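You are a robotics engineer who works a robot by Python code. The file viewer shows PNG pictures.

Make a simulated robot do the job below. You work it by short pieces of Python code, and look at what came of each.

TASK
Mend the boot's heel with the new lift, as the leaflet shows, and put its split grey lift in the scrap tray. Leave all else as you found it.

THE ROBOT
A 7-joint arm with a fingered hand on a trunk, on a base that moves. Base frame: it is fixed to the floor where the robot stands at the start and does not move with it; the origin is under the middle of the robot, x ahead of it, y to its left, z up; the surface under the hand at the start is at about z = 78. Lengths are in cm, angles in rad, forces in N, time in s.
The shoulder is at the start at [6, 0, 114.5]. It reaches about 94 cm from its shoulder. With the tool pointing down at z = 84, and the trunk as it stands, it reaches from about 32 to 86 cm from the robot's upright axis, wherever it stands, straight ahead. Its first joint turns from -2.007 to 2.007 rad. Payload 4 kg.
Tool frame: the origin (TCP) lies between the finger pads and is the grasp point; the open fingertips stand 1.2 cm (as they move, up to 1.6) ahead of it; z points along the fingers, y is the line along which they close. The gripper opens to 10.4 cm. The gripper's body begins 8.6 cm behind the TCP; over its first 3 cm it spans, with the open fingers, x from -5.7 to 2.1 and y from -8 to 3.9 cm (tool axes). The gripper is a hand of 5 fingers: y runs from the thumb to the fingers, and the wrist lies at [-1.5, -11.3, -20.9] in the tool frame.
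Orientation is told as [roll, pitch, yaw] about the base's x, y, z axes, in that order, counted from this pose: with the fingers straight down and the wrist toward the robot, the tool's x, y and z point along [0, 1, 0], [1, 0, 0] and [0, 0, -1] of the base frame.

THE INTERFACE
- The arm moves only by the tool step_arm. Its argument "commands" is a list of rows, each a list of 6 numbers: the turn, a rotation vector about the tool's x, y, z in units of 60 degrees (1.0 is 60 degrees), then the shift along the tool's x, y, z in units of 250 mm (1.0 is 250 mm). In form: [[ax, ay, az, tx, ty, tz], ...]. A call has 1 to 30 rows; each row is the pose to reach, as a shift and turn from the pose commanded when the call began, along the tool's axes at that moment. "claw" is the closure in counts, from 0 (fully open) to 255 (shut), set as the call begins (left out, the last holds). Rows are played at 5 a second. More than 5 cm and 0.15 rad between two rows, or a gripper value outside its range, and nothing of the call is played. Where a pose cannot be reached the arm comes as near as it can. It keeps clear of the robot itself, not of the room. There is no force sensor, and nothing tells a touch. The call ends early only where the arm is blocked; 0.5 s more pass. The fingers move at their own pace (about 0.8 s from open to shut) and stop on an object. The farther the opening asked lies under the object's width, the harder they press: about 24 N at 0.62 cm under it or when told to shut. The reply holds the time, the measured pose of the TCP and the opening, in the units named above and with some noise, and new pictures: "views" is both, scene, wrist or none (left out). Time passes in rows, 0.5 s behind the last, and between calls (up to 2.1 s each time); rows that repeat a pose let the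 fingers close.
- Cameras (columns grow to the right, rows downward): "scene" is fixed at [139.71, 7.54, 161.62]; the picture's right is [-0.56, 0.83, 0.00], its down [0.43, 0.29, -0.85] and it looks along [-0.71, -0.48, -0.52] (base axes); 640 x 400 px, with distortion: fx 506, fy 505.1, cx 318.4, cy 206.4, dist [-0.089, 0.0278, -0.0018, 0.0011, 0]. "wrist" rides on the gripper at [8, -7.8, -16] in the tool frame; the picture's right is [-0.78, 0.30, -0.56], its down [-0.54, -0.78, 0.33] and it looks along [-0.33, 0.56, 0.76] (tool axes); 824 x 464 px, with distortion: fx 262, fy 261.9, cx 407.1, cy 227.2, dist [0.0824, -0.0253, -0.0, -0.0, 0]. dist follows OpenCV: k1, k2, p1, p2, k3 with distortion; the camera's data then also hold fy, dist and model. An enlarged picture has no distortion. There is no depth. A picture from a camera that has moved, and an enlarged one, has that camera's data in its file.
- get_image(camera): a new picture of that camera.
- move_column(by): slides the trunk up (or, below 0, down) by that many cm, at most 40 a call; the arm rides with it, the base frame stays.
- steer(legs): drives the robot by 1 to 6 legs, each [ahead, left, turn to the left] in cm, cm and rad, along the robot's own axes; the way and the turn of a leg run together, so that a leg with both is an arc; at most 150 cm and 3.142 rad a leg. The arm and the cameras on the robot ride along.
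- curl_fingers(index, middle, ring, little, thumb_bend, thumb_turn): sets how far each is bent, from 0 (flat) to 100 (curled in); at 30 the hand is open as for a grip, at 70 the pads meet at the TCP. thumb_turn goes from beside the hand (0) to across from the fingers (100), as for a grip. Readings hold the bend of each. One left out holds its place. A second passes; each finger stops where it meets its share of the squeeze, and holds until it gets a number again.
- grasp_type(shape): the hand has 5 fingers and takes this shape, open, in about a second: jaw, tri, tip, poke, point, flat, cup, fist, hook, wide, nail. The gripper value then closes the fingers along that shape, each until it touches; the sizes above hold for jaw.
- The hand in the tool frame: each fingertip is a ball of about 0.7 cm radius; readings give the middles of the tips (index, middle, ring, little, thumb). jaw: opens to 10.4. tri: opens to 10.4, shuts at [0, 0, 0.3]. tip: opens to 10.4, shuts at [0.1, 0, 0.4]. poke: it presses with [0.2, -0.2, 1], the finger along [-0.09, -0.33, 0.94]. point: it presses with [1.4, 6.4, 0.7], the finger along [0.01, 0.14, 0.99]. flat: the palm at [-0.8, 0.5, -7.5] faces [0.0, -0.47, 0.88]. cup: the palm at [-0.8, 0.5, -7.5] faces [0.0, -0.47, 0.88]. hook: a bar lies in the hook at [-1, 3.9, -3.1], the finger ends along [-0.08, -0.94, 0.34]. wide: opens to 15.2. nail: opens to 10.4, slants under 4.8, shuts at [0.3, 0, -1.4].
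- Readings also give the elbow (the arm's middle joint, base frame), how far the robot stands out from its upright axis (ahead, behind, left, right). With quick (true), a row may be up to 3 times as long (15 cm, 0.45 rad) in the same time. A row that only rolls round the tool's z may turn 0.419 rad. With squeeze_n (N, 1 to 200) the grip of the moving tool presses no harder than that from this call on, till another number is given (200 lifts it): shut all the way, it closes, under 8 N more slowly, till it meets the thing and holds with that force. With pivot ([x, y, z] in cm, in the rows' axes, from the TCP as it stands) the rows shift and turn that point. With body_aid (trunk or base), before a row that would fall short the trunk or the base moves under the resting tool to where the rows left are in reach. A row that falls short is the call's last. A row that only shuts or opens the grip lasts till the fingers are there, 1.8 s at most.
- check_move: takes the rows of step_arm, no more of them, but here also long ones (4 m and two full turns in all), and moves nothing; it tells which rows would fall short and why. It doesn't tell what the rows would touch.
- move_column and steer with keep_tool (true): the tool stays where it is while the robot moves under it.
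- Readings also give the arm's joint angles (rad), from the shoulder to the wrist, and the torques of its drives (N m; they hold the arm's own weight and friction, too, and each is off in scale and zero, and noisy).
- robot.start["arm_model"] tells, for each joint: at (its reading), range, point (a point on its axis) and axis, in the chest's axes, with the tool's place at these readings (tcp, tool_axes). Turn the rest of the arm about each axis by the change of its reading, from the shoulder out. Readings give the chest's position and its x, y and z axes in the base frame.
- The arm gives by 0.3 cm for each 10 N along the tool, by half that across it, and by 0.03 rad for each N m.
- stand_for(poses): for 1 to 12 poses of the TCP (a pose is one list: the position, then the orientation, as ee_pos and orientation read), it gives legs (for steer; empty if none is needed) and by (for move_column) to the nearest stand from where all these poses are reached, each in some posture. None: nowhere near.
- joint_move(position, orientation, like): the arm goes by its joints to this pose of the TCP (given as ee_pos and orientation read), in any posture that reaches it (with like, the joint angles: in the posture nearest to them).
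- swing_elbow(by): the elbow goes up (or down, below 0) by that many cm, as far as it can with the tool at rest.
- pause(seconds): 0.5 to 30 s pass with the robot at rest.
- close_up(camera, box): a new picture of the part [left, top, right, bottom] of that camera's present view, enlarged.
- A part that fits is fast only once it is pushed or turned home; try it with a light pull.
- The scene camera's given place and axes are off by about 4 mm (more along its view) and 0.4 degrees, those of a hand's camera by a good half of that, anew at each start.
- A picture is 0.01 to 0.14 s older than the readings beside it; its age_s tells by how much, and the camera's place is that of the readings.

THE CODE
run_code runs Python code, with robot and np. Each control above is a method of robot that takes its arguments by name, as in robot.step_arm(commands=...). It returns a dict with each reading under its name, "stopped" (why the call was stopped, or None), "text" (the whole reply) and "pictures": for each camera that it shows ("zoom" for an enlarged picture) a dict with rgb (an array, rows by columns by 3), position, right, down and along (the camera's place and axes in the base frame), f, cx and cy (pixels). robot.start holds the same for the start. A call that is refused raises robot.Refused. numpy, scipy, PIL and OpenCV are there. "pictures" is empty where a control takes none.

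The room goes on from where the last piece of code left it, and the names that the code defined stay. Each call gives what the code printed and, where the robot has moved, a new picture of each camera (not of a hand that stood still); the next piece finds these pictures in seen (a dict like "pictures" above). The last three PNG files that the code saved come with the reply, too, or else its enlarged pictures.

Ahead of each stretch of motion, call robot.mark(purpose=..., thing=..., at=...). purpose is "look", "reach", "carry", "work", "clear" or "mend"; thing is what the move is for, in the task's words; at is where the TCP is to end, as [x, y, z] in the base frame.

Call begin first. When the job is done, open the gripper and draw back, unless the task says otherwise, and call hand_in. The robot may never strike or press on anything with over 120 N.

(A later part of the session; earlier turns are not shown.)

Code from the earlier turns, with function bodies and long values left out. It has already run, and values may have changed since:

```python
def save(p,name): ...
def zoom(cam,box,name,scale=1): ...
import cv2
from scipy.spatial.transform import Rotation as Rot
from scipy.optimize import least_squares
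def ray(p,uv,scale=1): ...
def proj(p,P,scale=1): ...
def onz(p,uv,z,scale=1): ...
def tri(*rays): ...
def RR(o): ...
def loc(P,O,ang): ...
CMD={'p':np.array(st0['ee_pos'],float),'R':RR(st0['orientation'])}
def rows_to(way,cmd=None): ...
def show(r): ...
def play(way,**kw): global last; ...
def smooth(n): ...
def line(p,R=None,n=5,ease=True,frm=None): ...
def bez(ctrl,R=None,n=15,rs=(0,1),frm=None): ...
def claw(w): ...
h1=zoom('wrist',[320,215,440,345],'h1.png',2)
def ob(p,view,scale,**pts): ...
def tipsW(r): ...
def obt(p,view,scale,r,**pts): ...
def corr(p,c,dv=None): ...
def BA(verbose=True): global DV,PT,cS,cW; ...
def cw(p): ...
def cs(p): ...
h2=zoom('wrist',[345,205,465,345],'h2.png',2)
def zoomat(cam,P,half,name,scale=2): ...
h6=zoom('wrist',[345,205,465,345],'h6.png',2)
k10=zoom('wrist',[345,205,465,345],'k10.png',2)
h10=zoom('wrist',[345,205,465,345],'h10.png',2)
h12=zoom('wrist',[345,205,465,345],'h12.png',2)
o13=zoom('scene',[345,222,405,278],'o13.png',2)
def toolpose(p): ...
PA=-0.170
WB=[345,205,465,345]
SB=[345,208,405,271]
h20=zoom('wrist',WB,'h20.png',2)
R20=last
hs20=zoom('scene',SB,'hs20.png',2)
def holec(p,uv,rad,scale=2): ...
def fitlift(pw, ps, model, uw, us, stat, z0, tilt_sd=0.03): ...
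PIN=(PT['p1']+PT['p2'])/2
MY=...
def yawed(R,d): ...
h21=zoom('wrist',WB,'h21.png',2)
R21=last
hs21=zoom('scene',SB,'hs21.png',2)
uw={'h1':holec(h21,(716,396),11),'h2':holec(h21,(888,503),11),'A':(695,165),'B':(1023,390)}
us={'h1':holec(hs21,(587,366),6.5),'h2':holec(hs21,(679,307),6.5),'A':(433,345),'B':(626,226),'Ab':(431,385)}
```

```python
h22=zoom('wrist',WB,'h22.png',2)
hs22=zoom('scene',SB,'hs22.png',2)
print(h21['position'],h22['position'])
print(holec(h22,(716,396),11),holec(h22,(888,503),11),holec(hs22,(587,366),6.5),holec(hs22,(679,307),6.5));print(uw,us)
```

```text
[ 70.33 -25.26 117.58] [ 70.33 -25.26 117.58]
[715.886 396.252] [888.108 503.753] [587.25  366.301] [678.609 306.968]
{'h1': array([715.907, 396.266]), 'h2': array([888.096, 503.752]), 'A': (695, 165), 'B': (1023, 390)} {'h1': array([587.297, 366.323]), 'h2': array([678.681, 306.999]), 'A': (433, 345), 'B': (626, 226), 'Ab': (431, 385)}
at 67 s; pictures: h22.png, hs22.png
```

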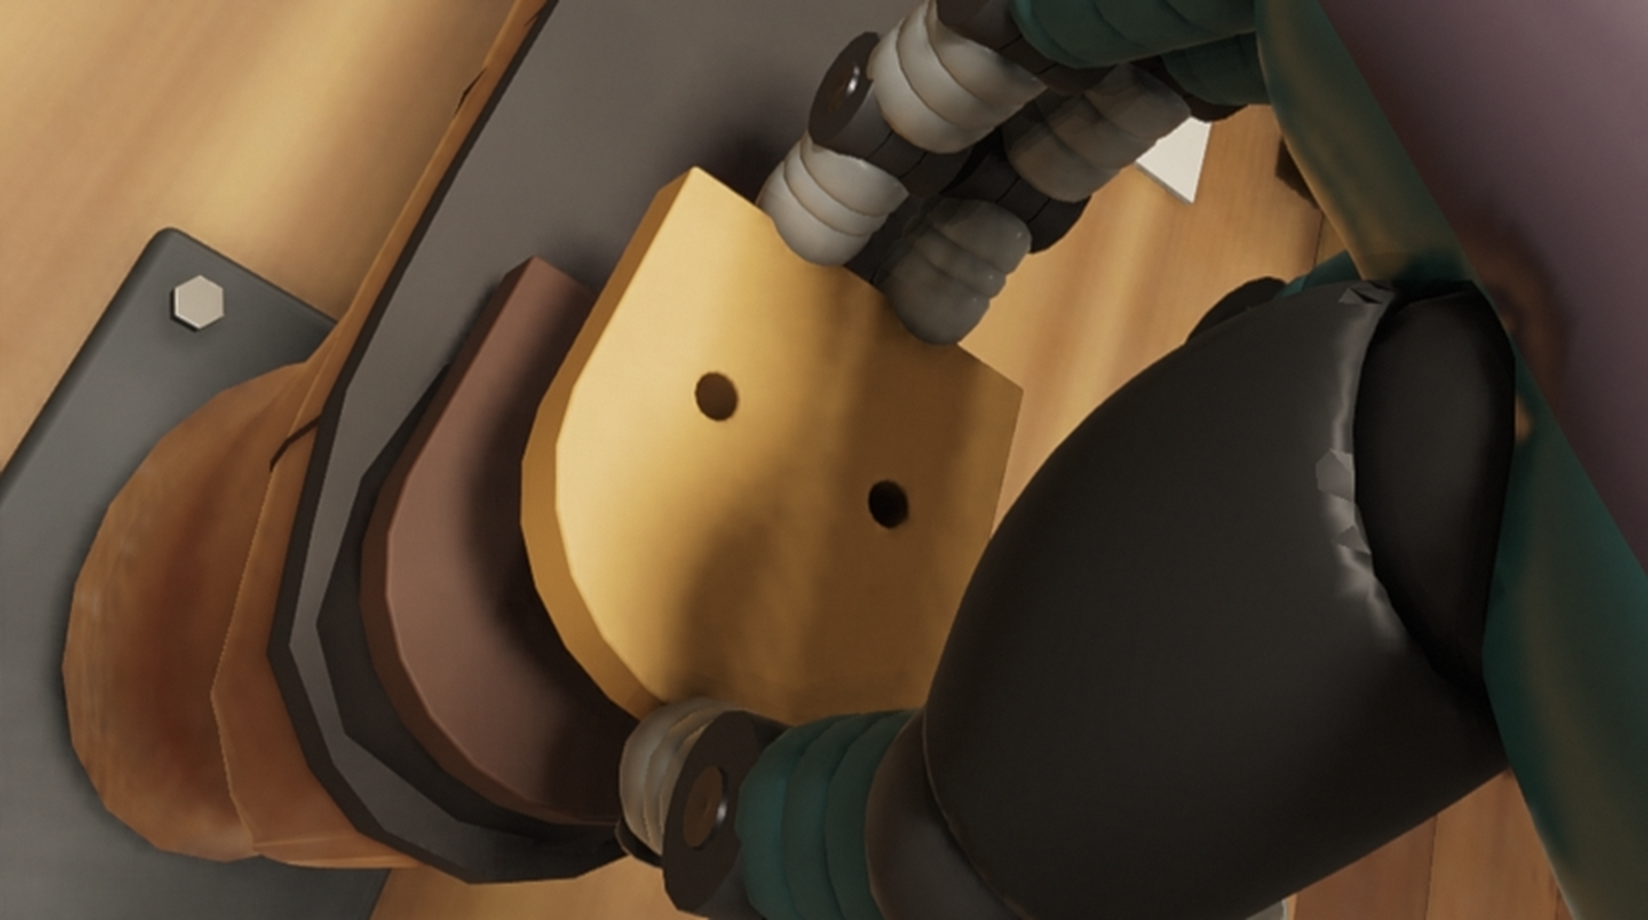

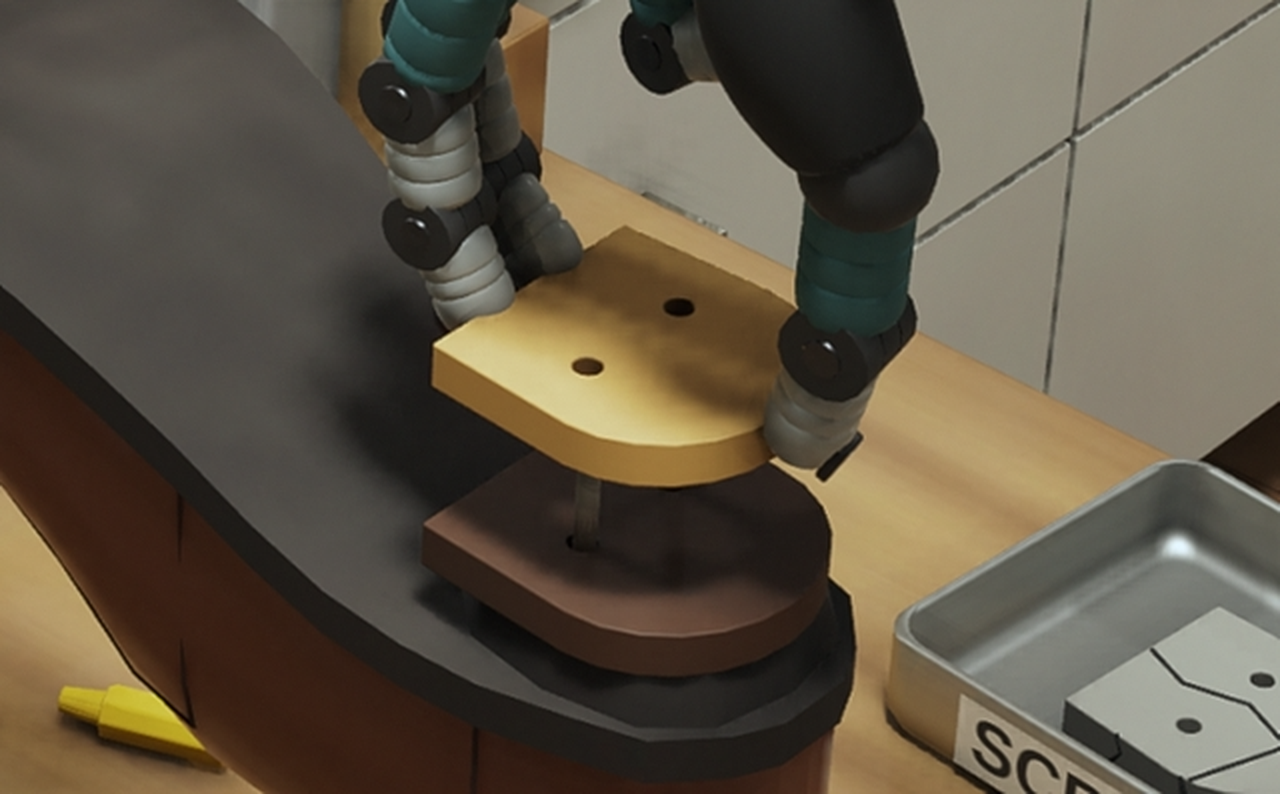

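```python
print(R20['chest position'],R20['chest axes'],R21['chest position'],R21['chest axes'])
r=play(line(CMD['p']+[0.09,0.15,-0.05],yawed(CMD['R'],0.014),n=3))
print(r['chest position'],r['chest axes'])
h23=zoom('wrist',WB,'h23.png',2);R23=last
hs23=zoom('scene',SB,'hs23.png',2)
def track(p0,p1,uv,half=14,search=22,scale=2):
    g0=np.asarray(p0['rgb'],np.float32);g1=np.asarray(p1['rgb'],np.float32)
    u,v=(np.array(uv,float)+0.5)/scale-0.5
    T=cv2.getRectSubPix(g0,(2*half+1,2*half+1),(float(u),float(v)));S=cv2.getRectSubPix(g1,(2*(half+search)+1,)*2,(float(u),float(v)))
    m=cv2.matchTemplate(S,T,cv2.TM_CCOEFF_NORMED);j,i=np.unravel_index(m.argmax(),m.shape)
    i=min(max(i,1),m.shape[1]-2);j=min(max(j,1),m.shape[0]-2)
    dx=0.5*(m[j,i-1]-m[j,i+1])/(m[j,i-1]-2*m[j,i]+m[j,i+1]);dy=0.5*(m[j-1,i]-m[j+1,i])/(m[j-1,i]-2*m[j,i]+m[j+1,i])
    return np.array(uv,float)+scale*np.array([i+dx-search,j+dy-search])
def trk(p0,p1,d,**k): return {n:track(p0,p1,uv,**k) for n,uv in d.items()}
stat=trk(h21,h23,dict(s1=(289,646),s2=(317,628),b3=(199,301),lb=(1194,202),bN=(533,256)),half=10,search=12)
uw=trk(h21,h23,uw,search=10);us=trk(hs21,hs23,us,half=8,search=12);print(stat,uw,us)
F=fitlift(h23,hs23,MY,uw,us,stat,101.4)
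```

```text
[0.25, 0.06, 114.53] [[1.0, 0.0, -0.002], [0.0, 1.0, 0.0], [0.002, 0.0, 1.0]] [0.22, -0.01, 114.49] [[1.0, 0.0, -0.0021], [0.0, 1.0, 0.0001], [0.0021, -0.0001, 1.0]]
{'clock': 68.0, 'ee_pos': [61.06, -31.51, 101.67], 'orientation': [-0.008, -0.001, -1.734], 'opening': 4.32, 'stopped': None}
 tips [[0.85, 2.72, 0.36], [-0.9, 2.79, 0.45], [-2.54, -0.46, -6.42], [-3.77, -0.53, -6.96], [-0.16, -3.48, 0.27]] bend [53.0, 54.0, 100.0, 100.0, 55.0, 100.0]
 q [0.131, 0.913, -0.415, 1.115, -0.356, 1.045, 1.524] tau [0.17, -21.47, -2.72, -7.0, -0.88, -0.28, -0.01]
 cmd [ 61.261 -31.604 101.633] [ 0.     0.    -1.733]
[0.21, 0.0, 114.49] [[1.0, 0.0, -0.002], [0.0, 1.0, 0.0], [0.002, 0.0, 1.0]]
{'s1': array([291.695, 630.384]), 's2': array([319.83, 613.12]), 'b3': array([201.769, 292.848]), 'lb': array([1196.918,  201.062]), 'bN': array([537.558, 242.504])} {'h1': array([715.87, 396.15]), 'h2': array([887.992, 503.743]), 'A': array([695.076, 164.987]), 'B': array([1022.975,  390.092])} {'h1': array([595.266, 373.872]), 'h2': array([686.47 , 314.188]), 'A': array([440.762, 352.676]), 'B': array([633.903, 233.232]), 'Ab': array([438.974, 392.695])}
top centre [ 61.069 -31.638 101.282] rpy [ 0.015  0.015 -0.187] sd [0.026 0.015 0.024 0.007 0.005 0.003] 
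 dv [ 0.021 -0.149 -0.04   0.001 -0.002 -0.001] res [ 0.2  0.4  0.3 -1.9 -0.4  1.  -0.3  0.5 -0.2  0.4  0.3 -0.7 -0.5  0.7  0.1  0.4  0.5 -0.4 -0.  -0.4  0.6  0.5  0.1 -0.9 -1.7 -0.9  0.5  1.6]
bottom centre - pin tips [-0.173 -0.067  0.125]  yaw err -0.01743170136198713
at 68 s; pictures: scene, wrist, h23.png, hs23.png
```

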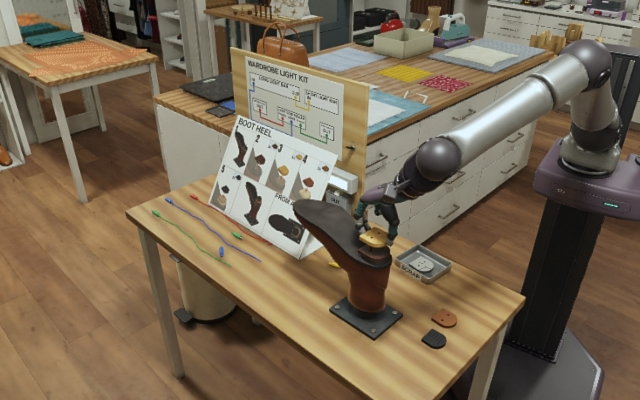

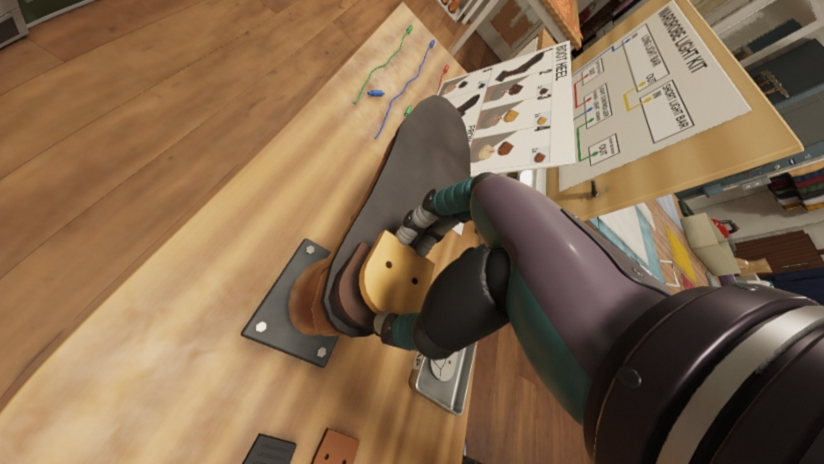

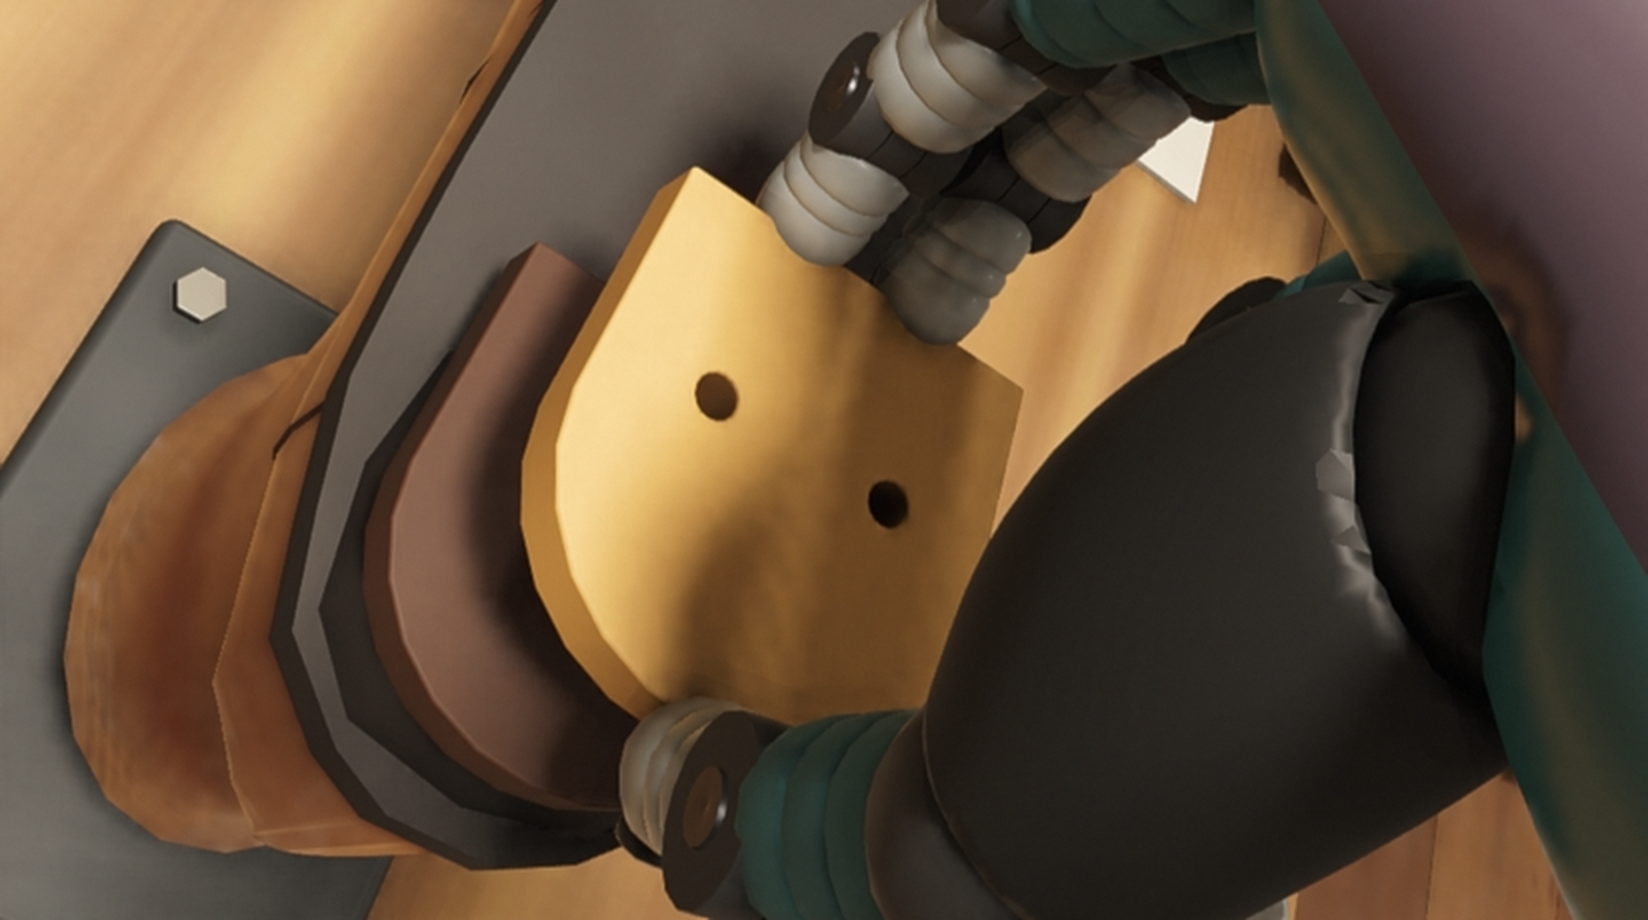

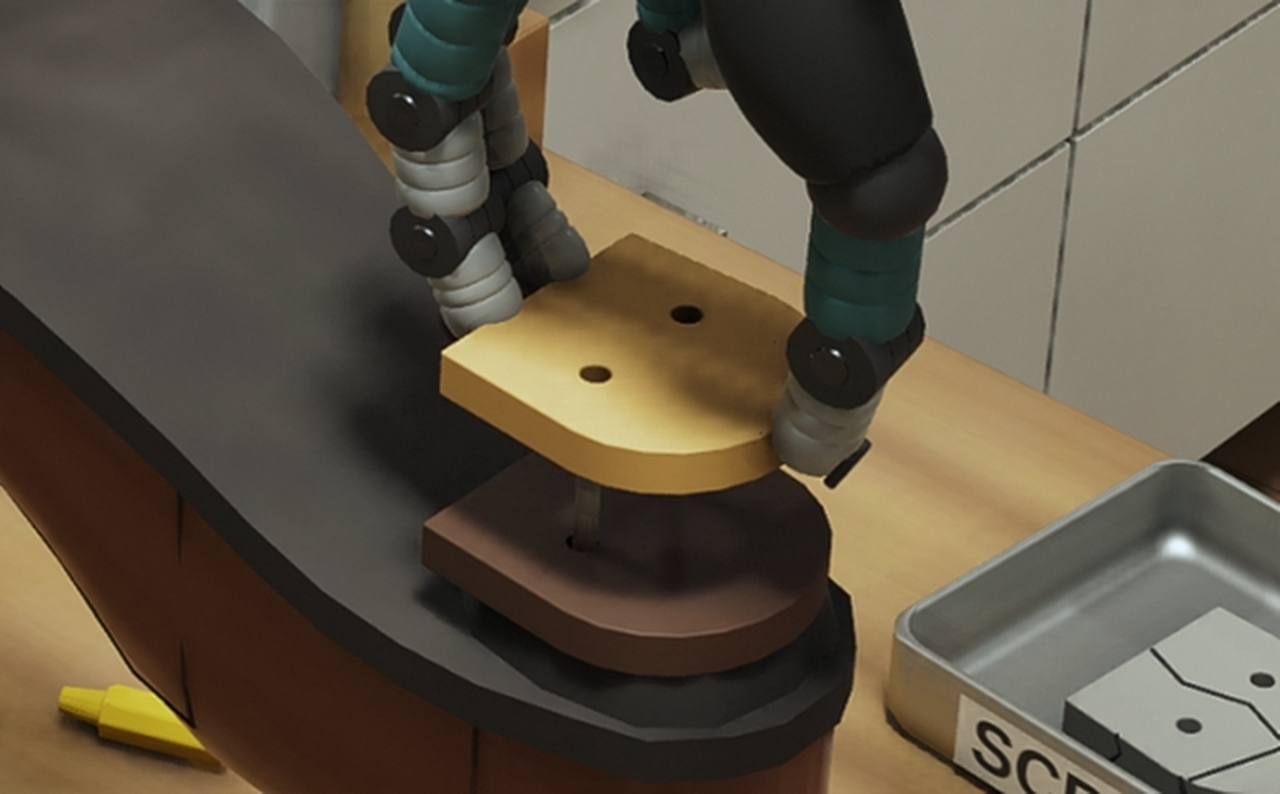

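```python
def remeasure(tag,model,z0):
    global stat,uw,us,PW,PS,F
    pw=zoom('wrist',WB,'hw_%s.png'%tag,2);ps=zoom('scene',SB,'hs_%s.png'%tag,2)
    stat=trk(PW,pw,stat,half=10,search=14);uw=trk(PW,pw,uw,search=10);us=trk(PS,ps,us,half=8,search=22);PW,PS=pw,ps
    F=fitlift(pw,ps,model,uw,us,stat,z0);return F
PW,PS=h23,hs23
r=play(line(CMD['p']+[0.15,0.05,0.0],yawed(CMD['R'],0.012),n=2))
remeasure('24',MY,101.3);
```

```text
{'clock': 68.9, 'ee_pos': [61.11, -31.53, 101.65], 'orientation': [0.004, -0.002, -1.717], 'opening': 4.32, 'stopped': None}
 tips [[0.85, 2.72, 0.36], [-0.9, 2.79, 0.45], [-2.54, -0.46, -6.42], [-3.77, -0.53, -6.96], [-0.16, -3.48, 0.27]] bend [53.0, 54.0, 100.0, 100.0, 55.0, 100.0]
 q [0.129, 0.906, -0.415, 1.126, -0.36, 1.023, 1.52] tau [0.62, -20.68, -2.73, -7.43, -0.69, -0.15, -0.03]
 cmd [ 61.411 -31.554 101.633] [ 0.     0.    -1.721]
top centre [ 61.281 -31.542 101.32 ] rpy [ 0.014  0.004 -0.17 ] sd [0.025 0.015 0.024 0.006 0.005 0.003] 
 dv [ 0.008  0.009  0.03   0.001 -0.001 -0.001] res [-0.1  0.3 -0.  -1.6 -0.6  0.9 -0.1 -0.2  0.2  0.1  0.2 -0.5 -0.4  1.1  0.1  0.   0.7 -0.4 -0.3 -0.7  0.5  0.6 -0.3 -0.8 -1.9 -0.9  0.4  1.9]
bottom centre - pin tips [0.049 0.027 0.163]  yaw err -0.0004442486320509198
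at 69 s; pictures: scene, wrist, hw_24.png, hs_24.png
```

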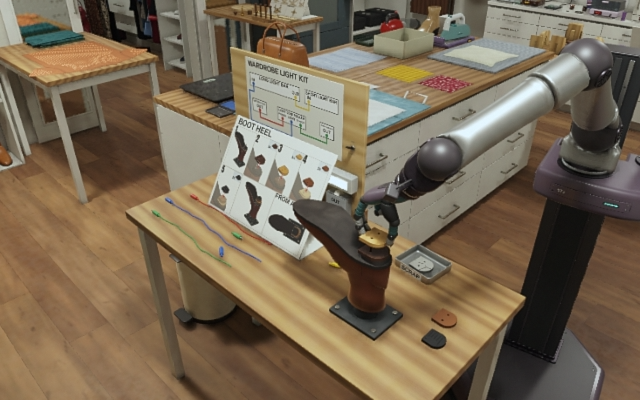

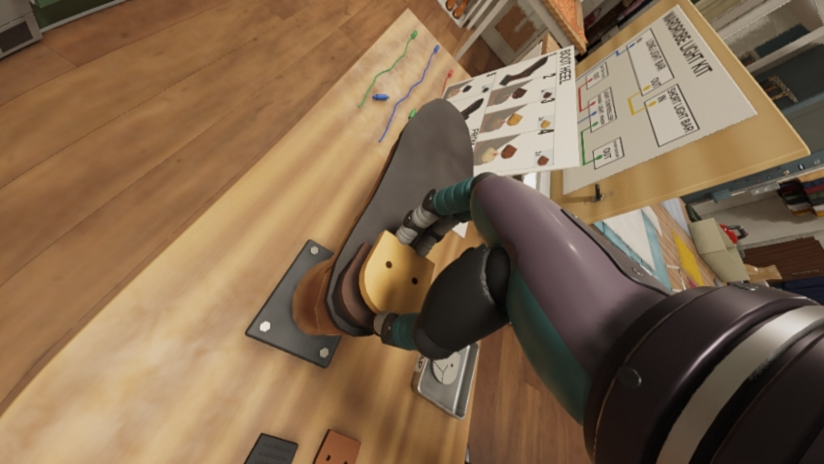

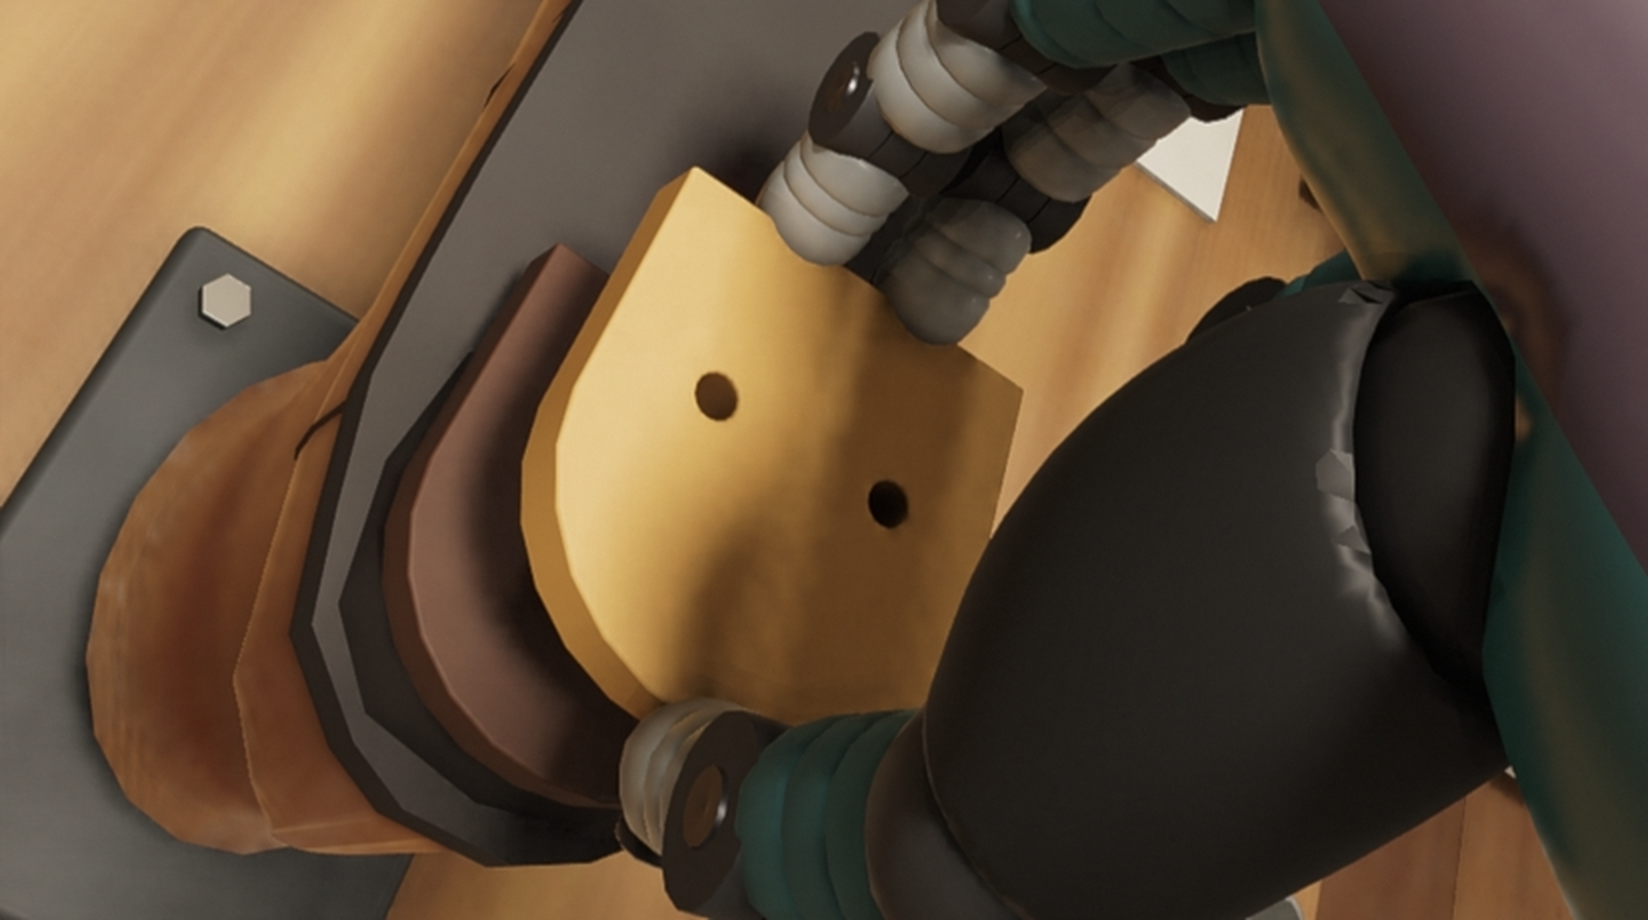

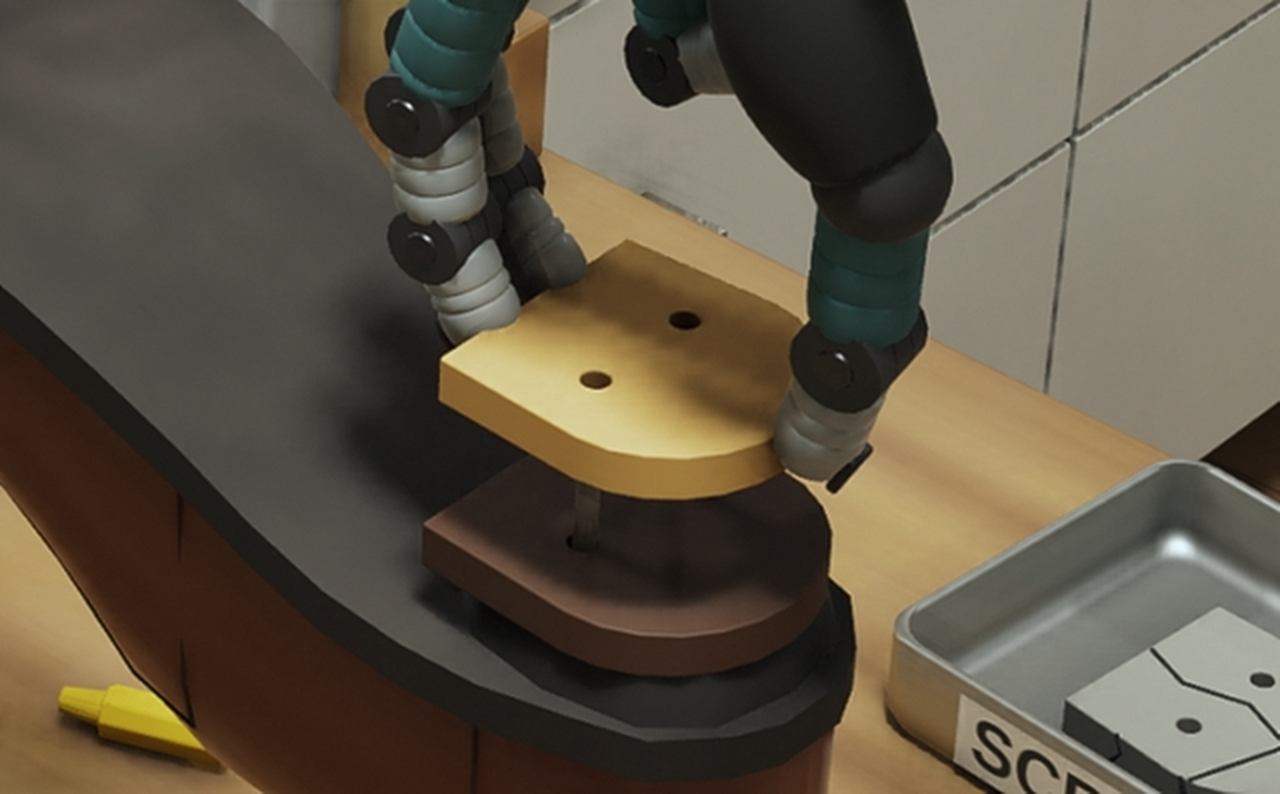

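```python
r=play(line(CMD['p']+[-0.02,-0.01,-0.8],None,n=4,ease=False))
remeasure('25',MY,100.5);
```

```text
{'clock': 70.1, 'ee_pos': [61.11, -31.41, 100.94], 'orientation': [-0.001, -0.002, -1.719], 'opening': 4.3, 'stopped': None}
 tips [[0.9, 2.9, 0.38], [-0.9, 2.79, 0.45], [-2.54, -0.46, -6.42], [-3.77, -0.53, -6.96], [0.0, -3.54, 0.3]] bend [53.0, 54.0, 100.0, 100.0, 55.0, 100.0]
 q [0.126, 0.916, -0.417, 1.133, -0.36, 1.012, 1.529] tau [-0.59, -20.6, -2.44, -7.27, -0.43, -0.31, 0.02]
 cmd [ 61.391 -31.564 100.833] [ 0.     0.    -1.721]
top centre [ 61.25  -31.527 100.543] rpy [ 0.013  0.016 -0.185] sd [0.024 0.014 0.024 0.007 0.005 0.003] 
 dv [ 0.051 -0.07   0.038  0.001 -0.    -0.001] res [ 0.   0.2 -0.1 -1.3 -0.4  1.2  0.1  0.1 -0.1 -0.2  0.2 -0.5 -0.4  0.7  0.2 -0.1  0.7 -0.2  0.1 -0.6  0.4  0.7 -0.6 -0.6 -1.6 -0.8  0.7  1.6]
bottom centre - pin tips [ 0.007  0.043 -0.613]  yaw err -0.014929849343709528
at 70 s; pictures: scene, wrist, hw_25.png, hs_25.png
```

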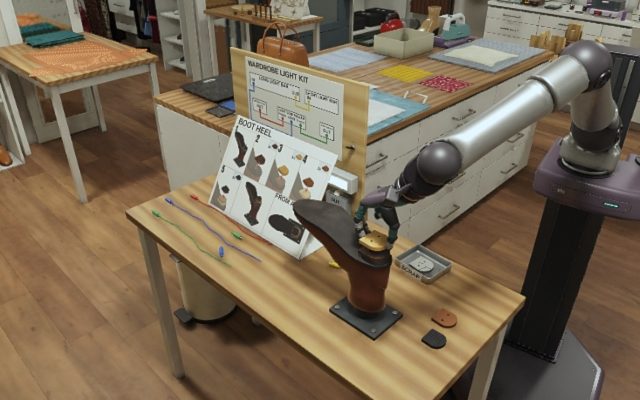

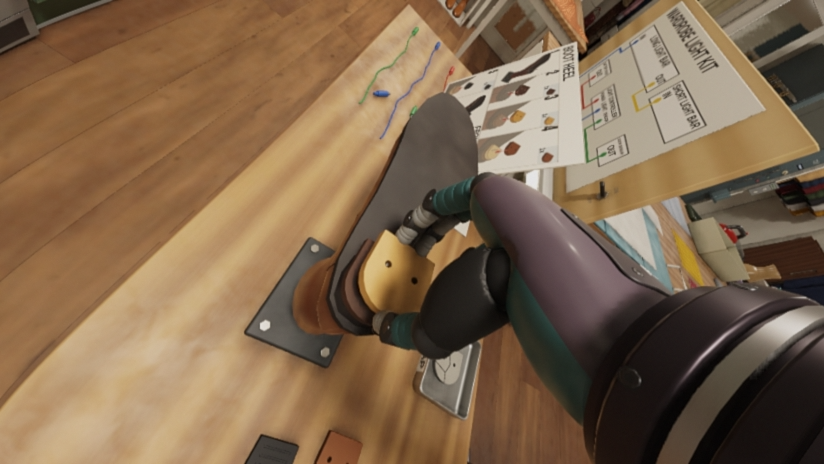

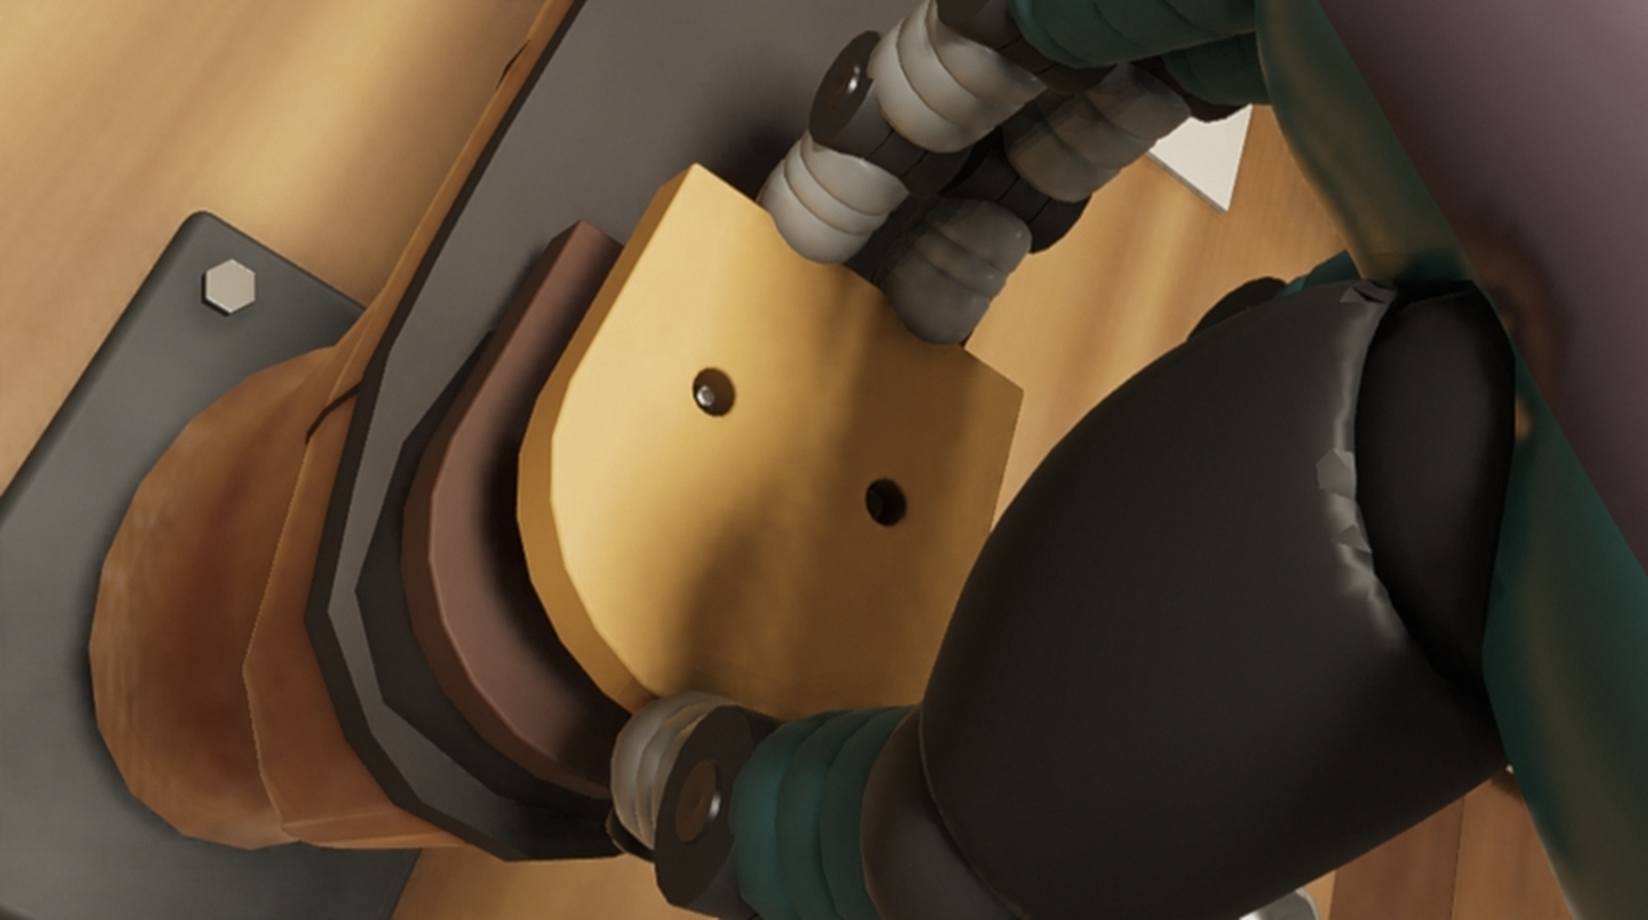

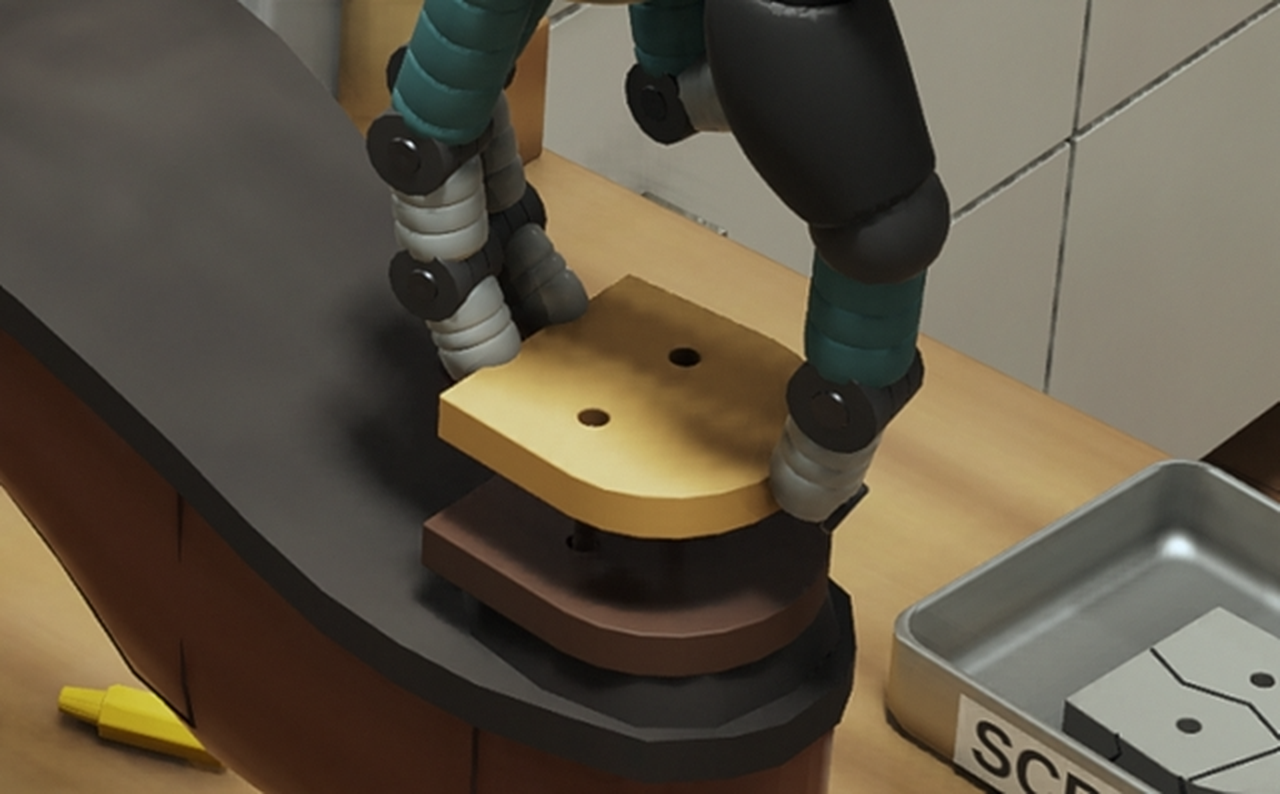

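```python
r=play(line(CMD['p']+[-0.03,-0.04,-2.1],None,n=7))
h26=zoom('wrist',WB,'h26.png',2);R26=last
hs26=zoom('scene',SB,'hs26.png',2)
```

```text
{'clock': 71.5, 'ee_pos': [61.13, -31.57, 99.04], 'orientation': [0.001, -0.004, -1.719], 'opening': 4.3, 'stopped': None}
 tips [[0.98, 2.78, 0.42], [-0.9, 2.79, 0.45], [-2.54, -0.46, -6.42], [-3.77, -0.53, -6.96], [0.0, -3.54, 0.3]] bend [53.0, 54.0, 100.0, 100.0, 55.0, 100.0]
 q [0.124, 0.946, -0.421, 1.14, -0.358, 0.983, 1.55] tau [-0.56, -18.48, -1.75, -6.27, -0.23, -0.45, -0.02]
 cmd [ 61.361 -31.604  98.733] [ 0.     0.    -1.721]
at 72 s; pictures: scene, wrist, h26.png, hs26.png
```

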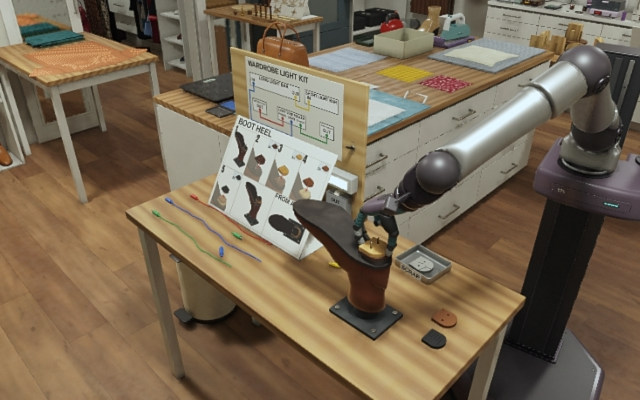

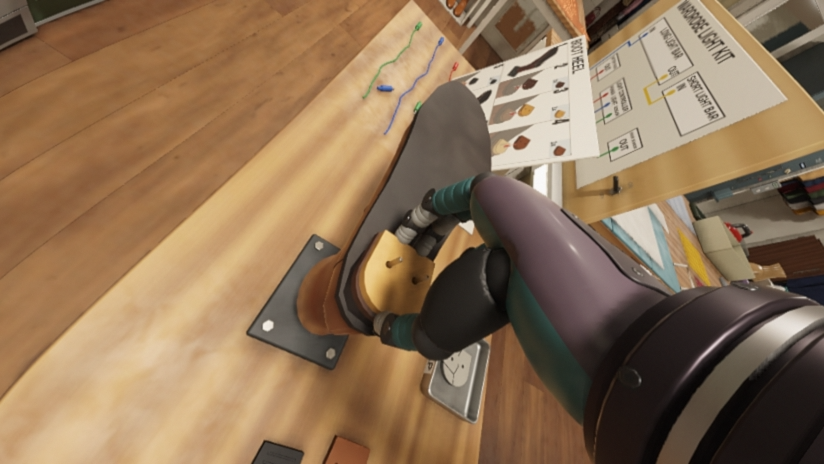

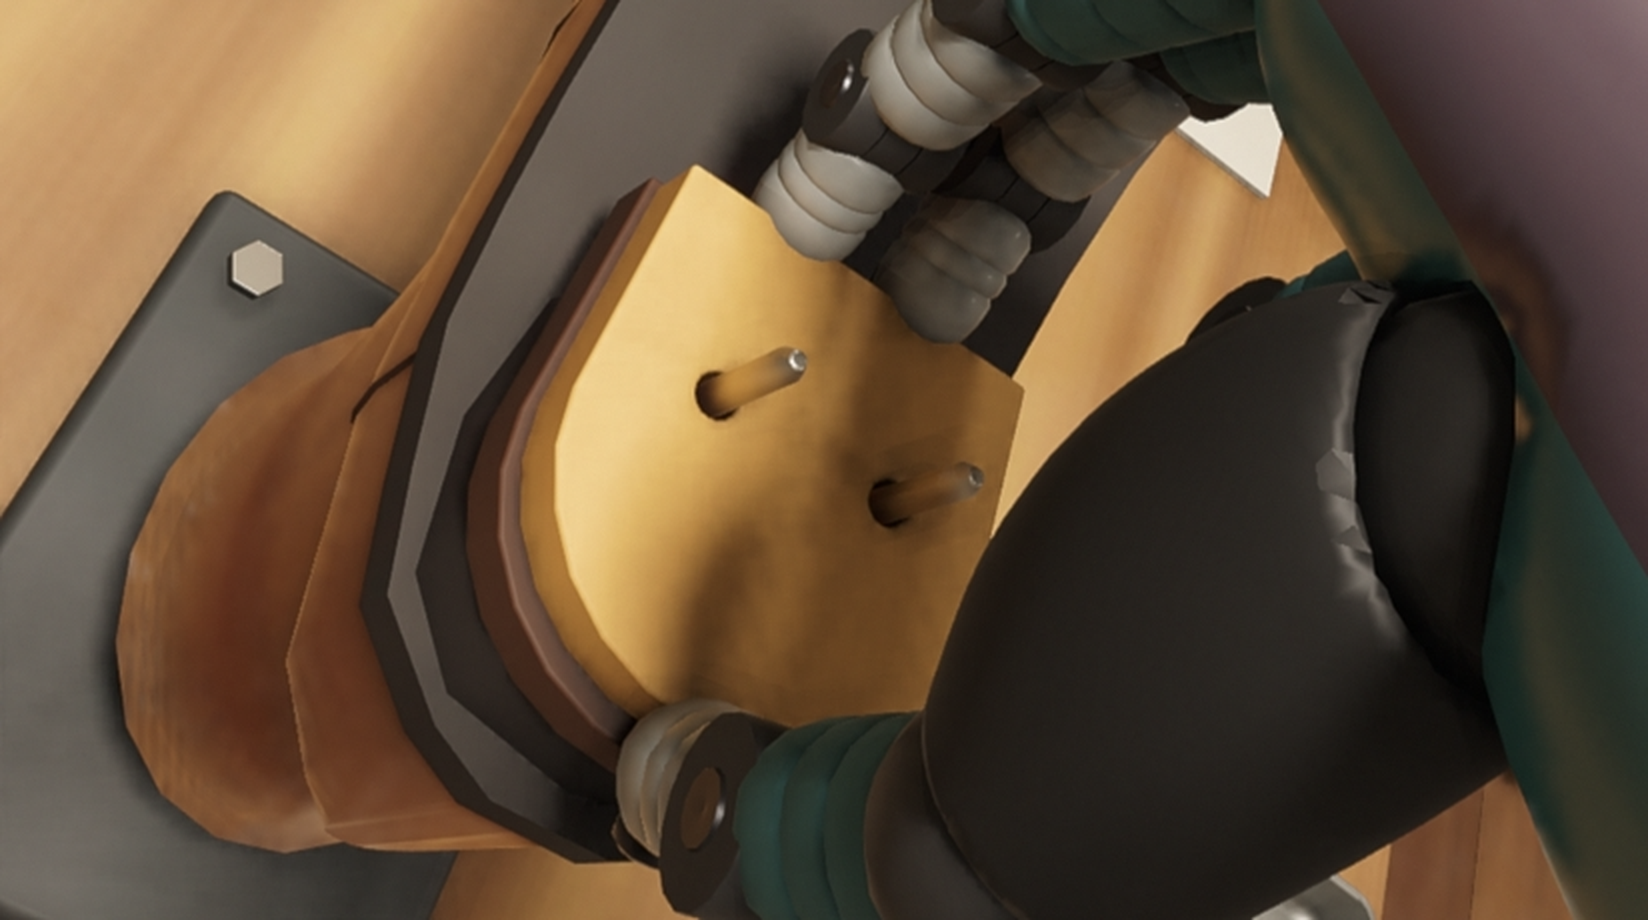

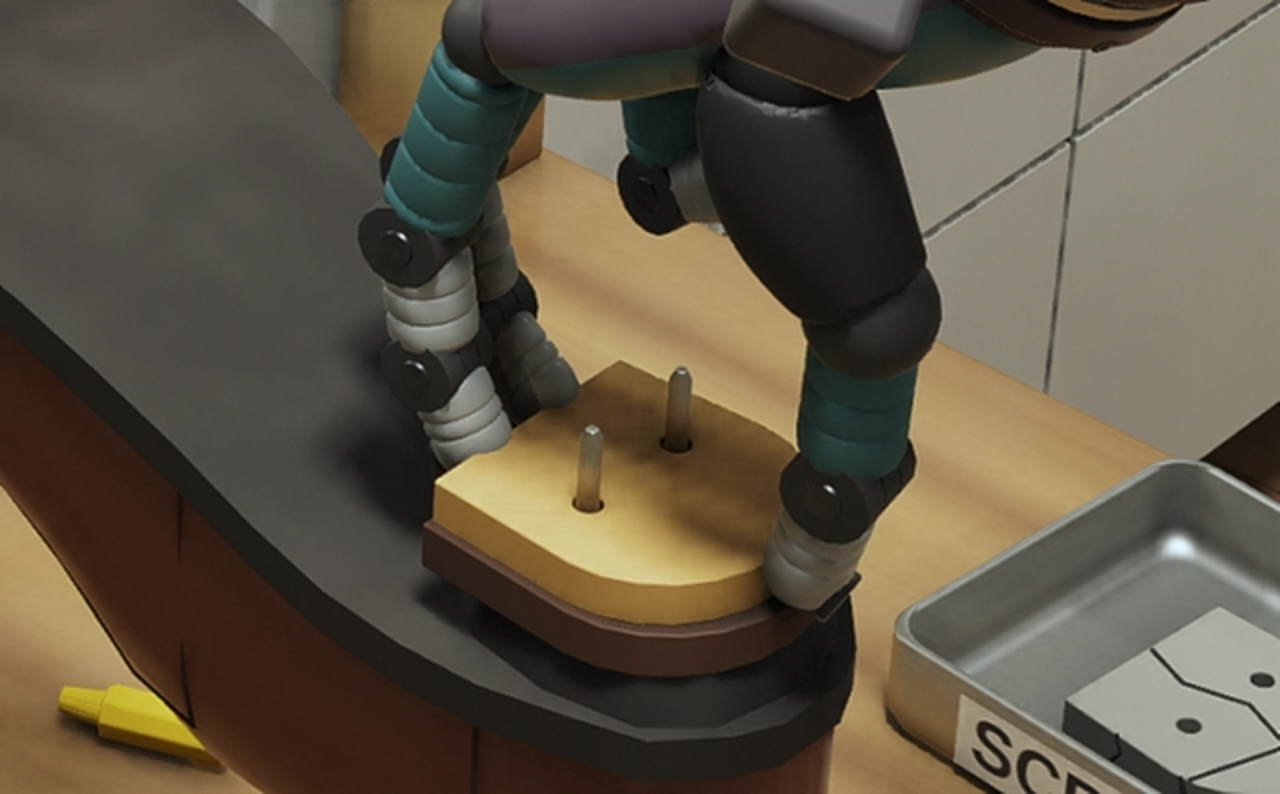

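```python
a=onz(cw(k10),(703,377),78.82,2);b=onz(cw(k10),(873,487),78.82,2);c=onz(cw(k10),(696,158),78.82,2);d=onz(cw(k10),(999,369),78.82,2)
oa=np.arctan2(*(c-d)[1::-1]);OV=np.array([-np.sin(oa),np.cos(oa),0]);POt=(a+b)/2+0.22*OV;print(POt,oa)
ROt=RR([0,0,-np.pi/2+oa])
p0=CMD['p'].copy()
robot.mark(purpose='clear',thing='new yellow lift',at=(p0+[0,0,0.4]).tolist())
r=play([(p0+[0,0,0.15],CMD['R']),(p0+[0,0,0.35],CMD['R'])],claw=claw(6.7))
print(r['opening'])
tg=np.array([POt[0]+0.3,POt[1]-0.15,81.2])
robot.mark(purpose='reach',thing='orange lift on the table',at=[POt[0],POt[1],79.15])
p0=CMD['p'].copy()
way=bez([p0+[0,0,6],(61,-32,110),(54,-15,110),(tg[0],tg[1],103),tg],ROt,n=21,rs=(0.2,0.8))
print(np.array([w[0] for w in way]).T)
r=play(way)
h27=zoom('wrist',WB,'h27.png',2);R27=last
o27=zoom('scene',[345,222,405,278],'o27.png',2)
```

```text
[ 52.295 -16.094  78.82 ] -0.191762775463765
{'clock': 72.6, 'ee_pos': [61.14, -31.52, 99.05], 'orientation': [-0.001, -0.002, -1.719], 'opening': 6.97, 'stopped': None}
 tips [[0.92, 4.16, 0.36], [-0.88, 4.1, 0.39], [-2.5, -0.67, -6.01], [-3.72, -0.7, -6.69], [-0.16, -4.46, 0.34]] bend [44.0, 44.0, 98.0, 100.0, 44.0, 99.0]
 q [0.126, 0.944, -0.419, 1.141, -0.356, 0.983, 1.546] tau [0.66, -21.63, -2.69, -6.91, -0.75, -0.24, -0.07]
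 cmd [ 61.361 -31.604  99.083] [ 0.     0.    -1.721]
6.97
[[ 61.361  61.353  61.304  61.117  60.633  59.771  58.633  57.351  56.056  54.913  54.049  53.466  53.095  52.868  52.733  52.659  52.62   52.603
   52.597  52.595  52.595]
 [-31.605 -31.601 -31.54  -31.229 -30.307 -28.583 -26.288 -23.75  -21.287 -19.251 -17.851 -17.02  -16.575 -16.358 -16.267 -16.239 -16.236 -16.239
  -16.243 -16.244 -16.244]
 [ 99.371 100.195 101.498 103.185 104.989 106.402 107.082 106.919 105.831 103.835 101.201  98.291  95.348  92.506  89.849  87.443  85.346  83.617
   82.312  81.487  81.2  ]]
{'clock': 77.3, 'ee_pos': [52.36, -16.08, 81.21], 'orientation': [0.001, -0.005, -1.755], 'opening': 6.73, 'stopped': None}
 tips [[0.94, 4.05, 0.38], [-0.95, 4.07, 0.4], [-2.5, -0.71, -5.63], [-3.58, -0.74, -6.14], [0.04, -4.11, 0.26]] bend [44.0, 44.0, 95.0, 96.0, 44.0, 99.0]
 q [-0.22, 1.087, -0.435, 1.604, -0.431, 0.654, 2.107] tau [0.66, -18.63, -3.3, -3.73, -0.46, 0.24, 0.02]
 cmd [ 52.595 -16.244  81.2  ] [ 0.     0.    -1.763]
at 77 s; pictures: scene, wrist, h27.png, o27.png
```

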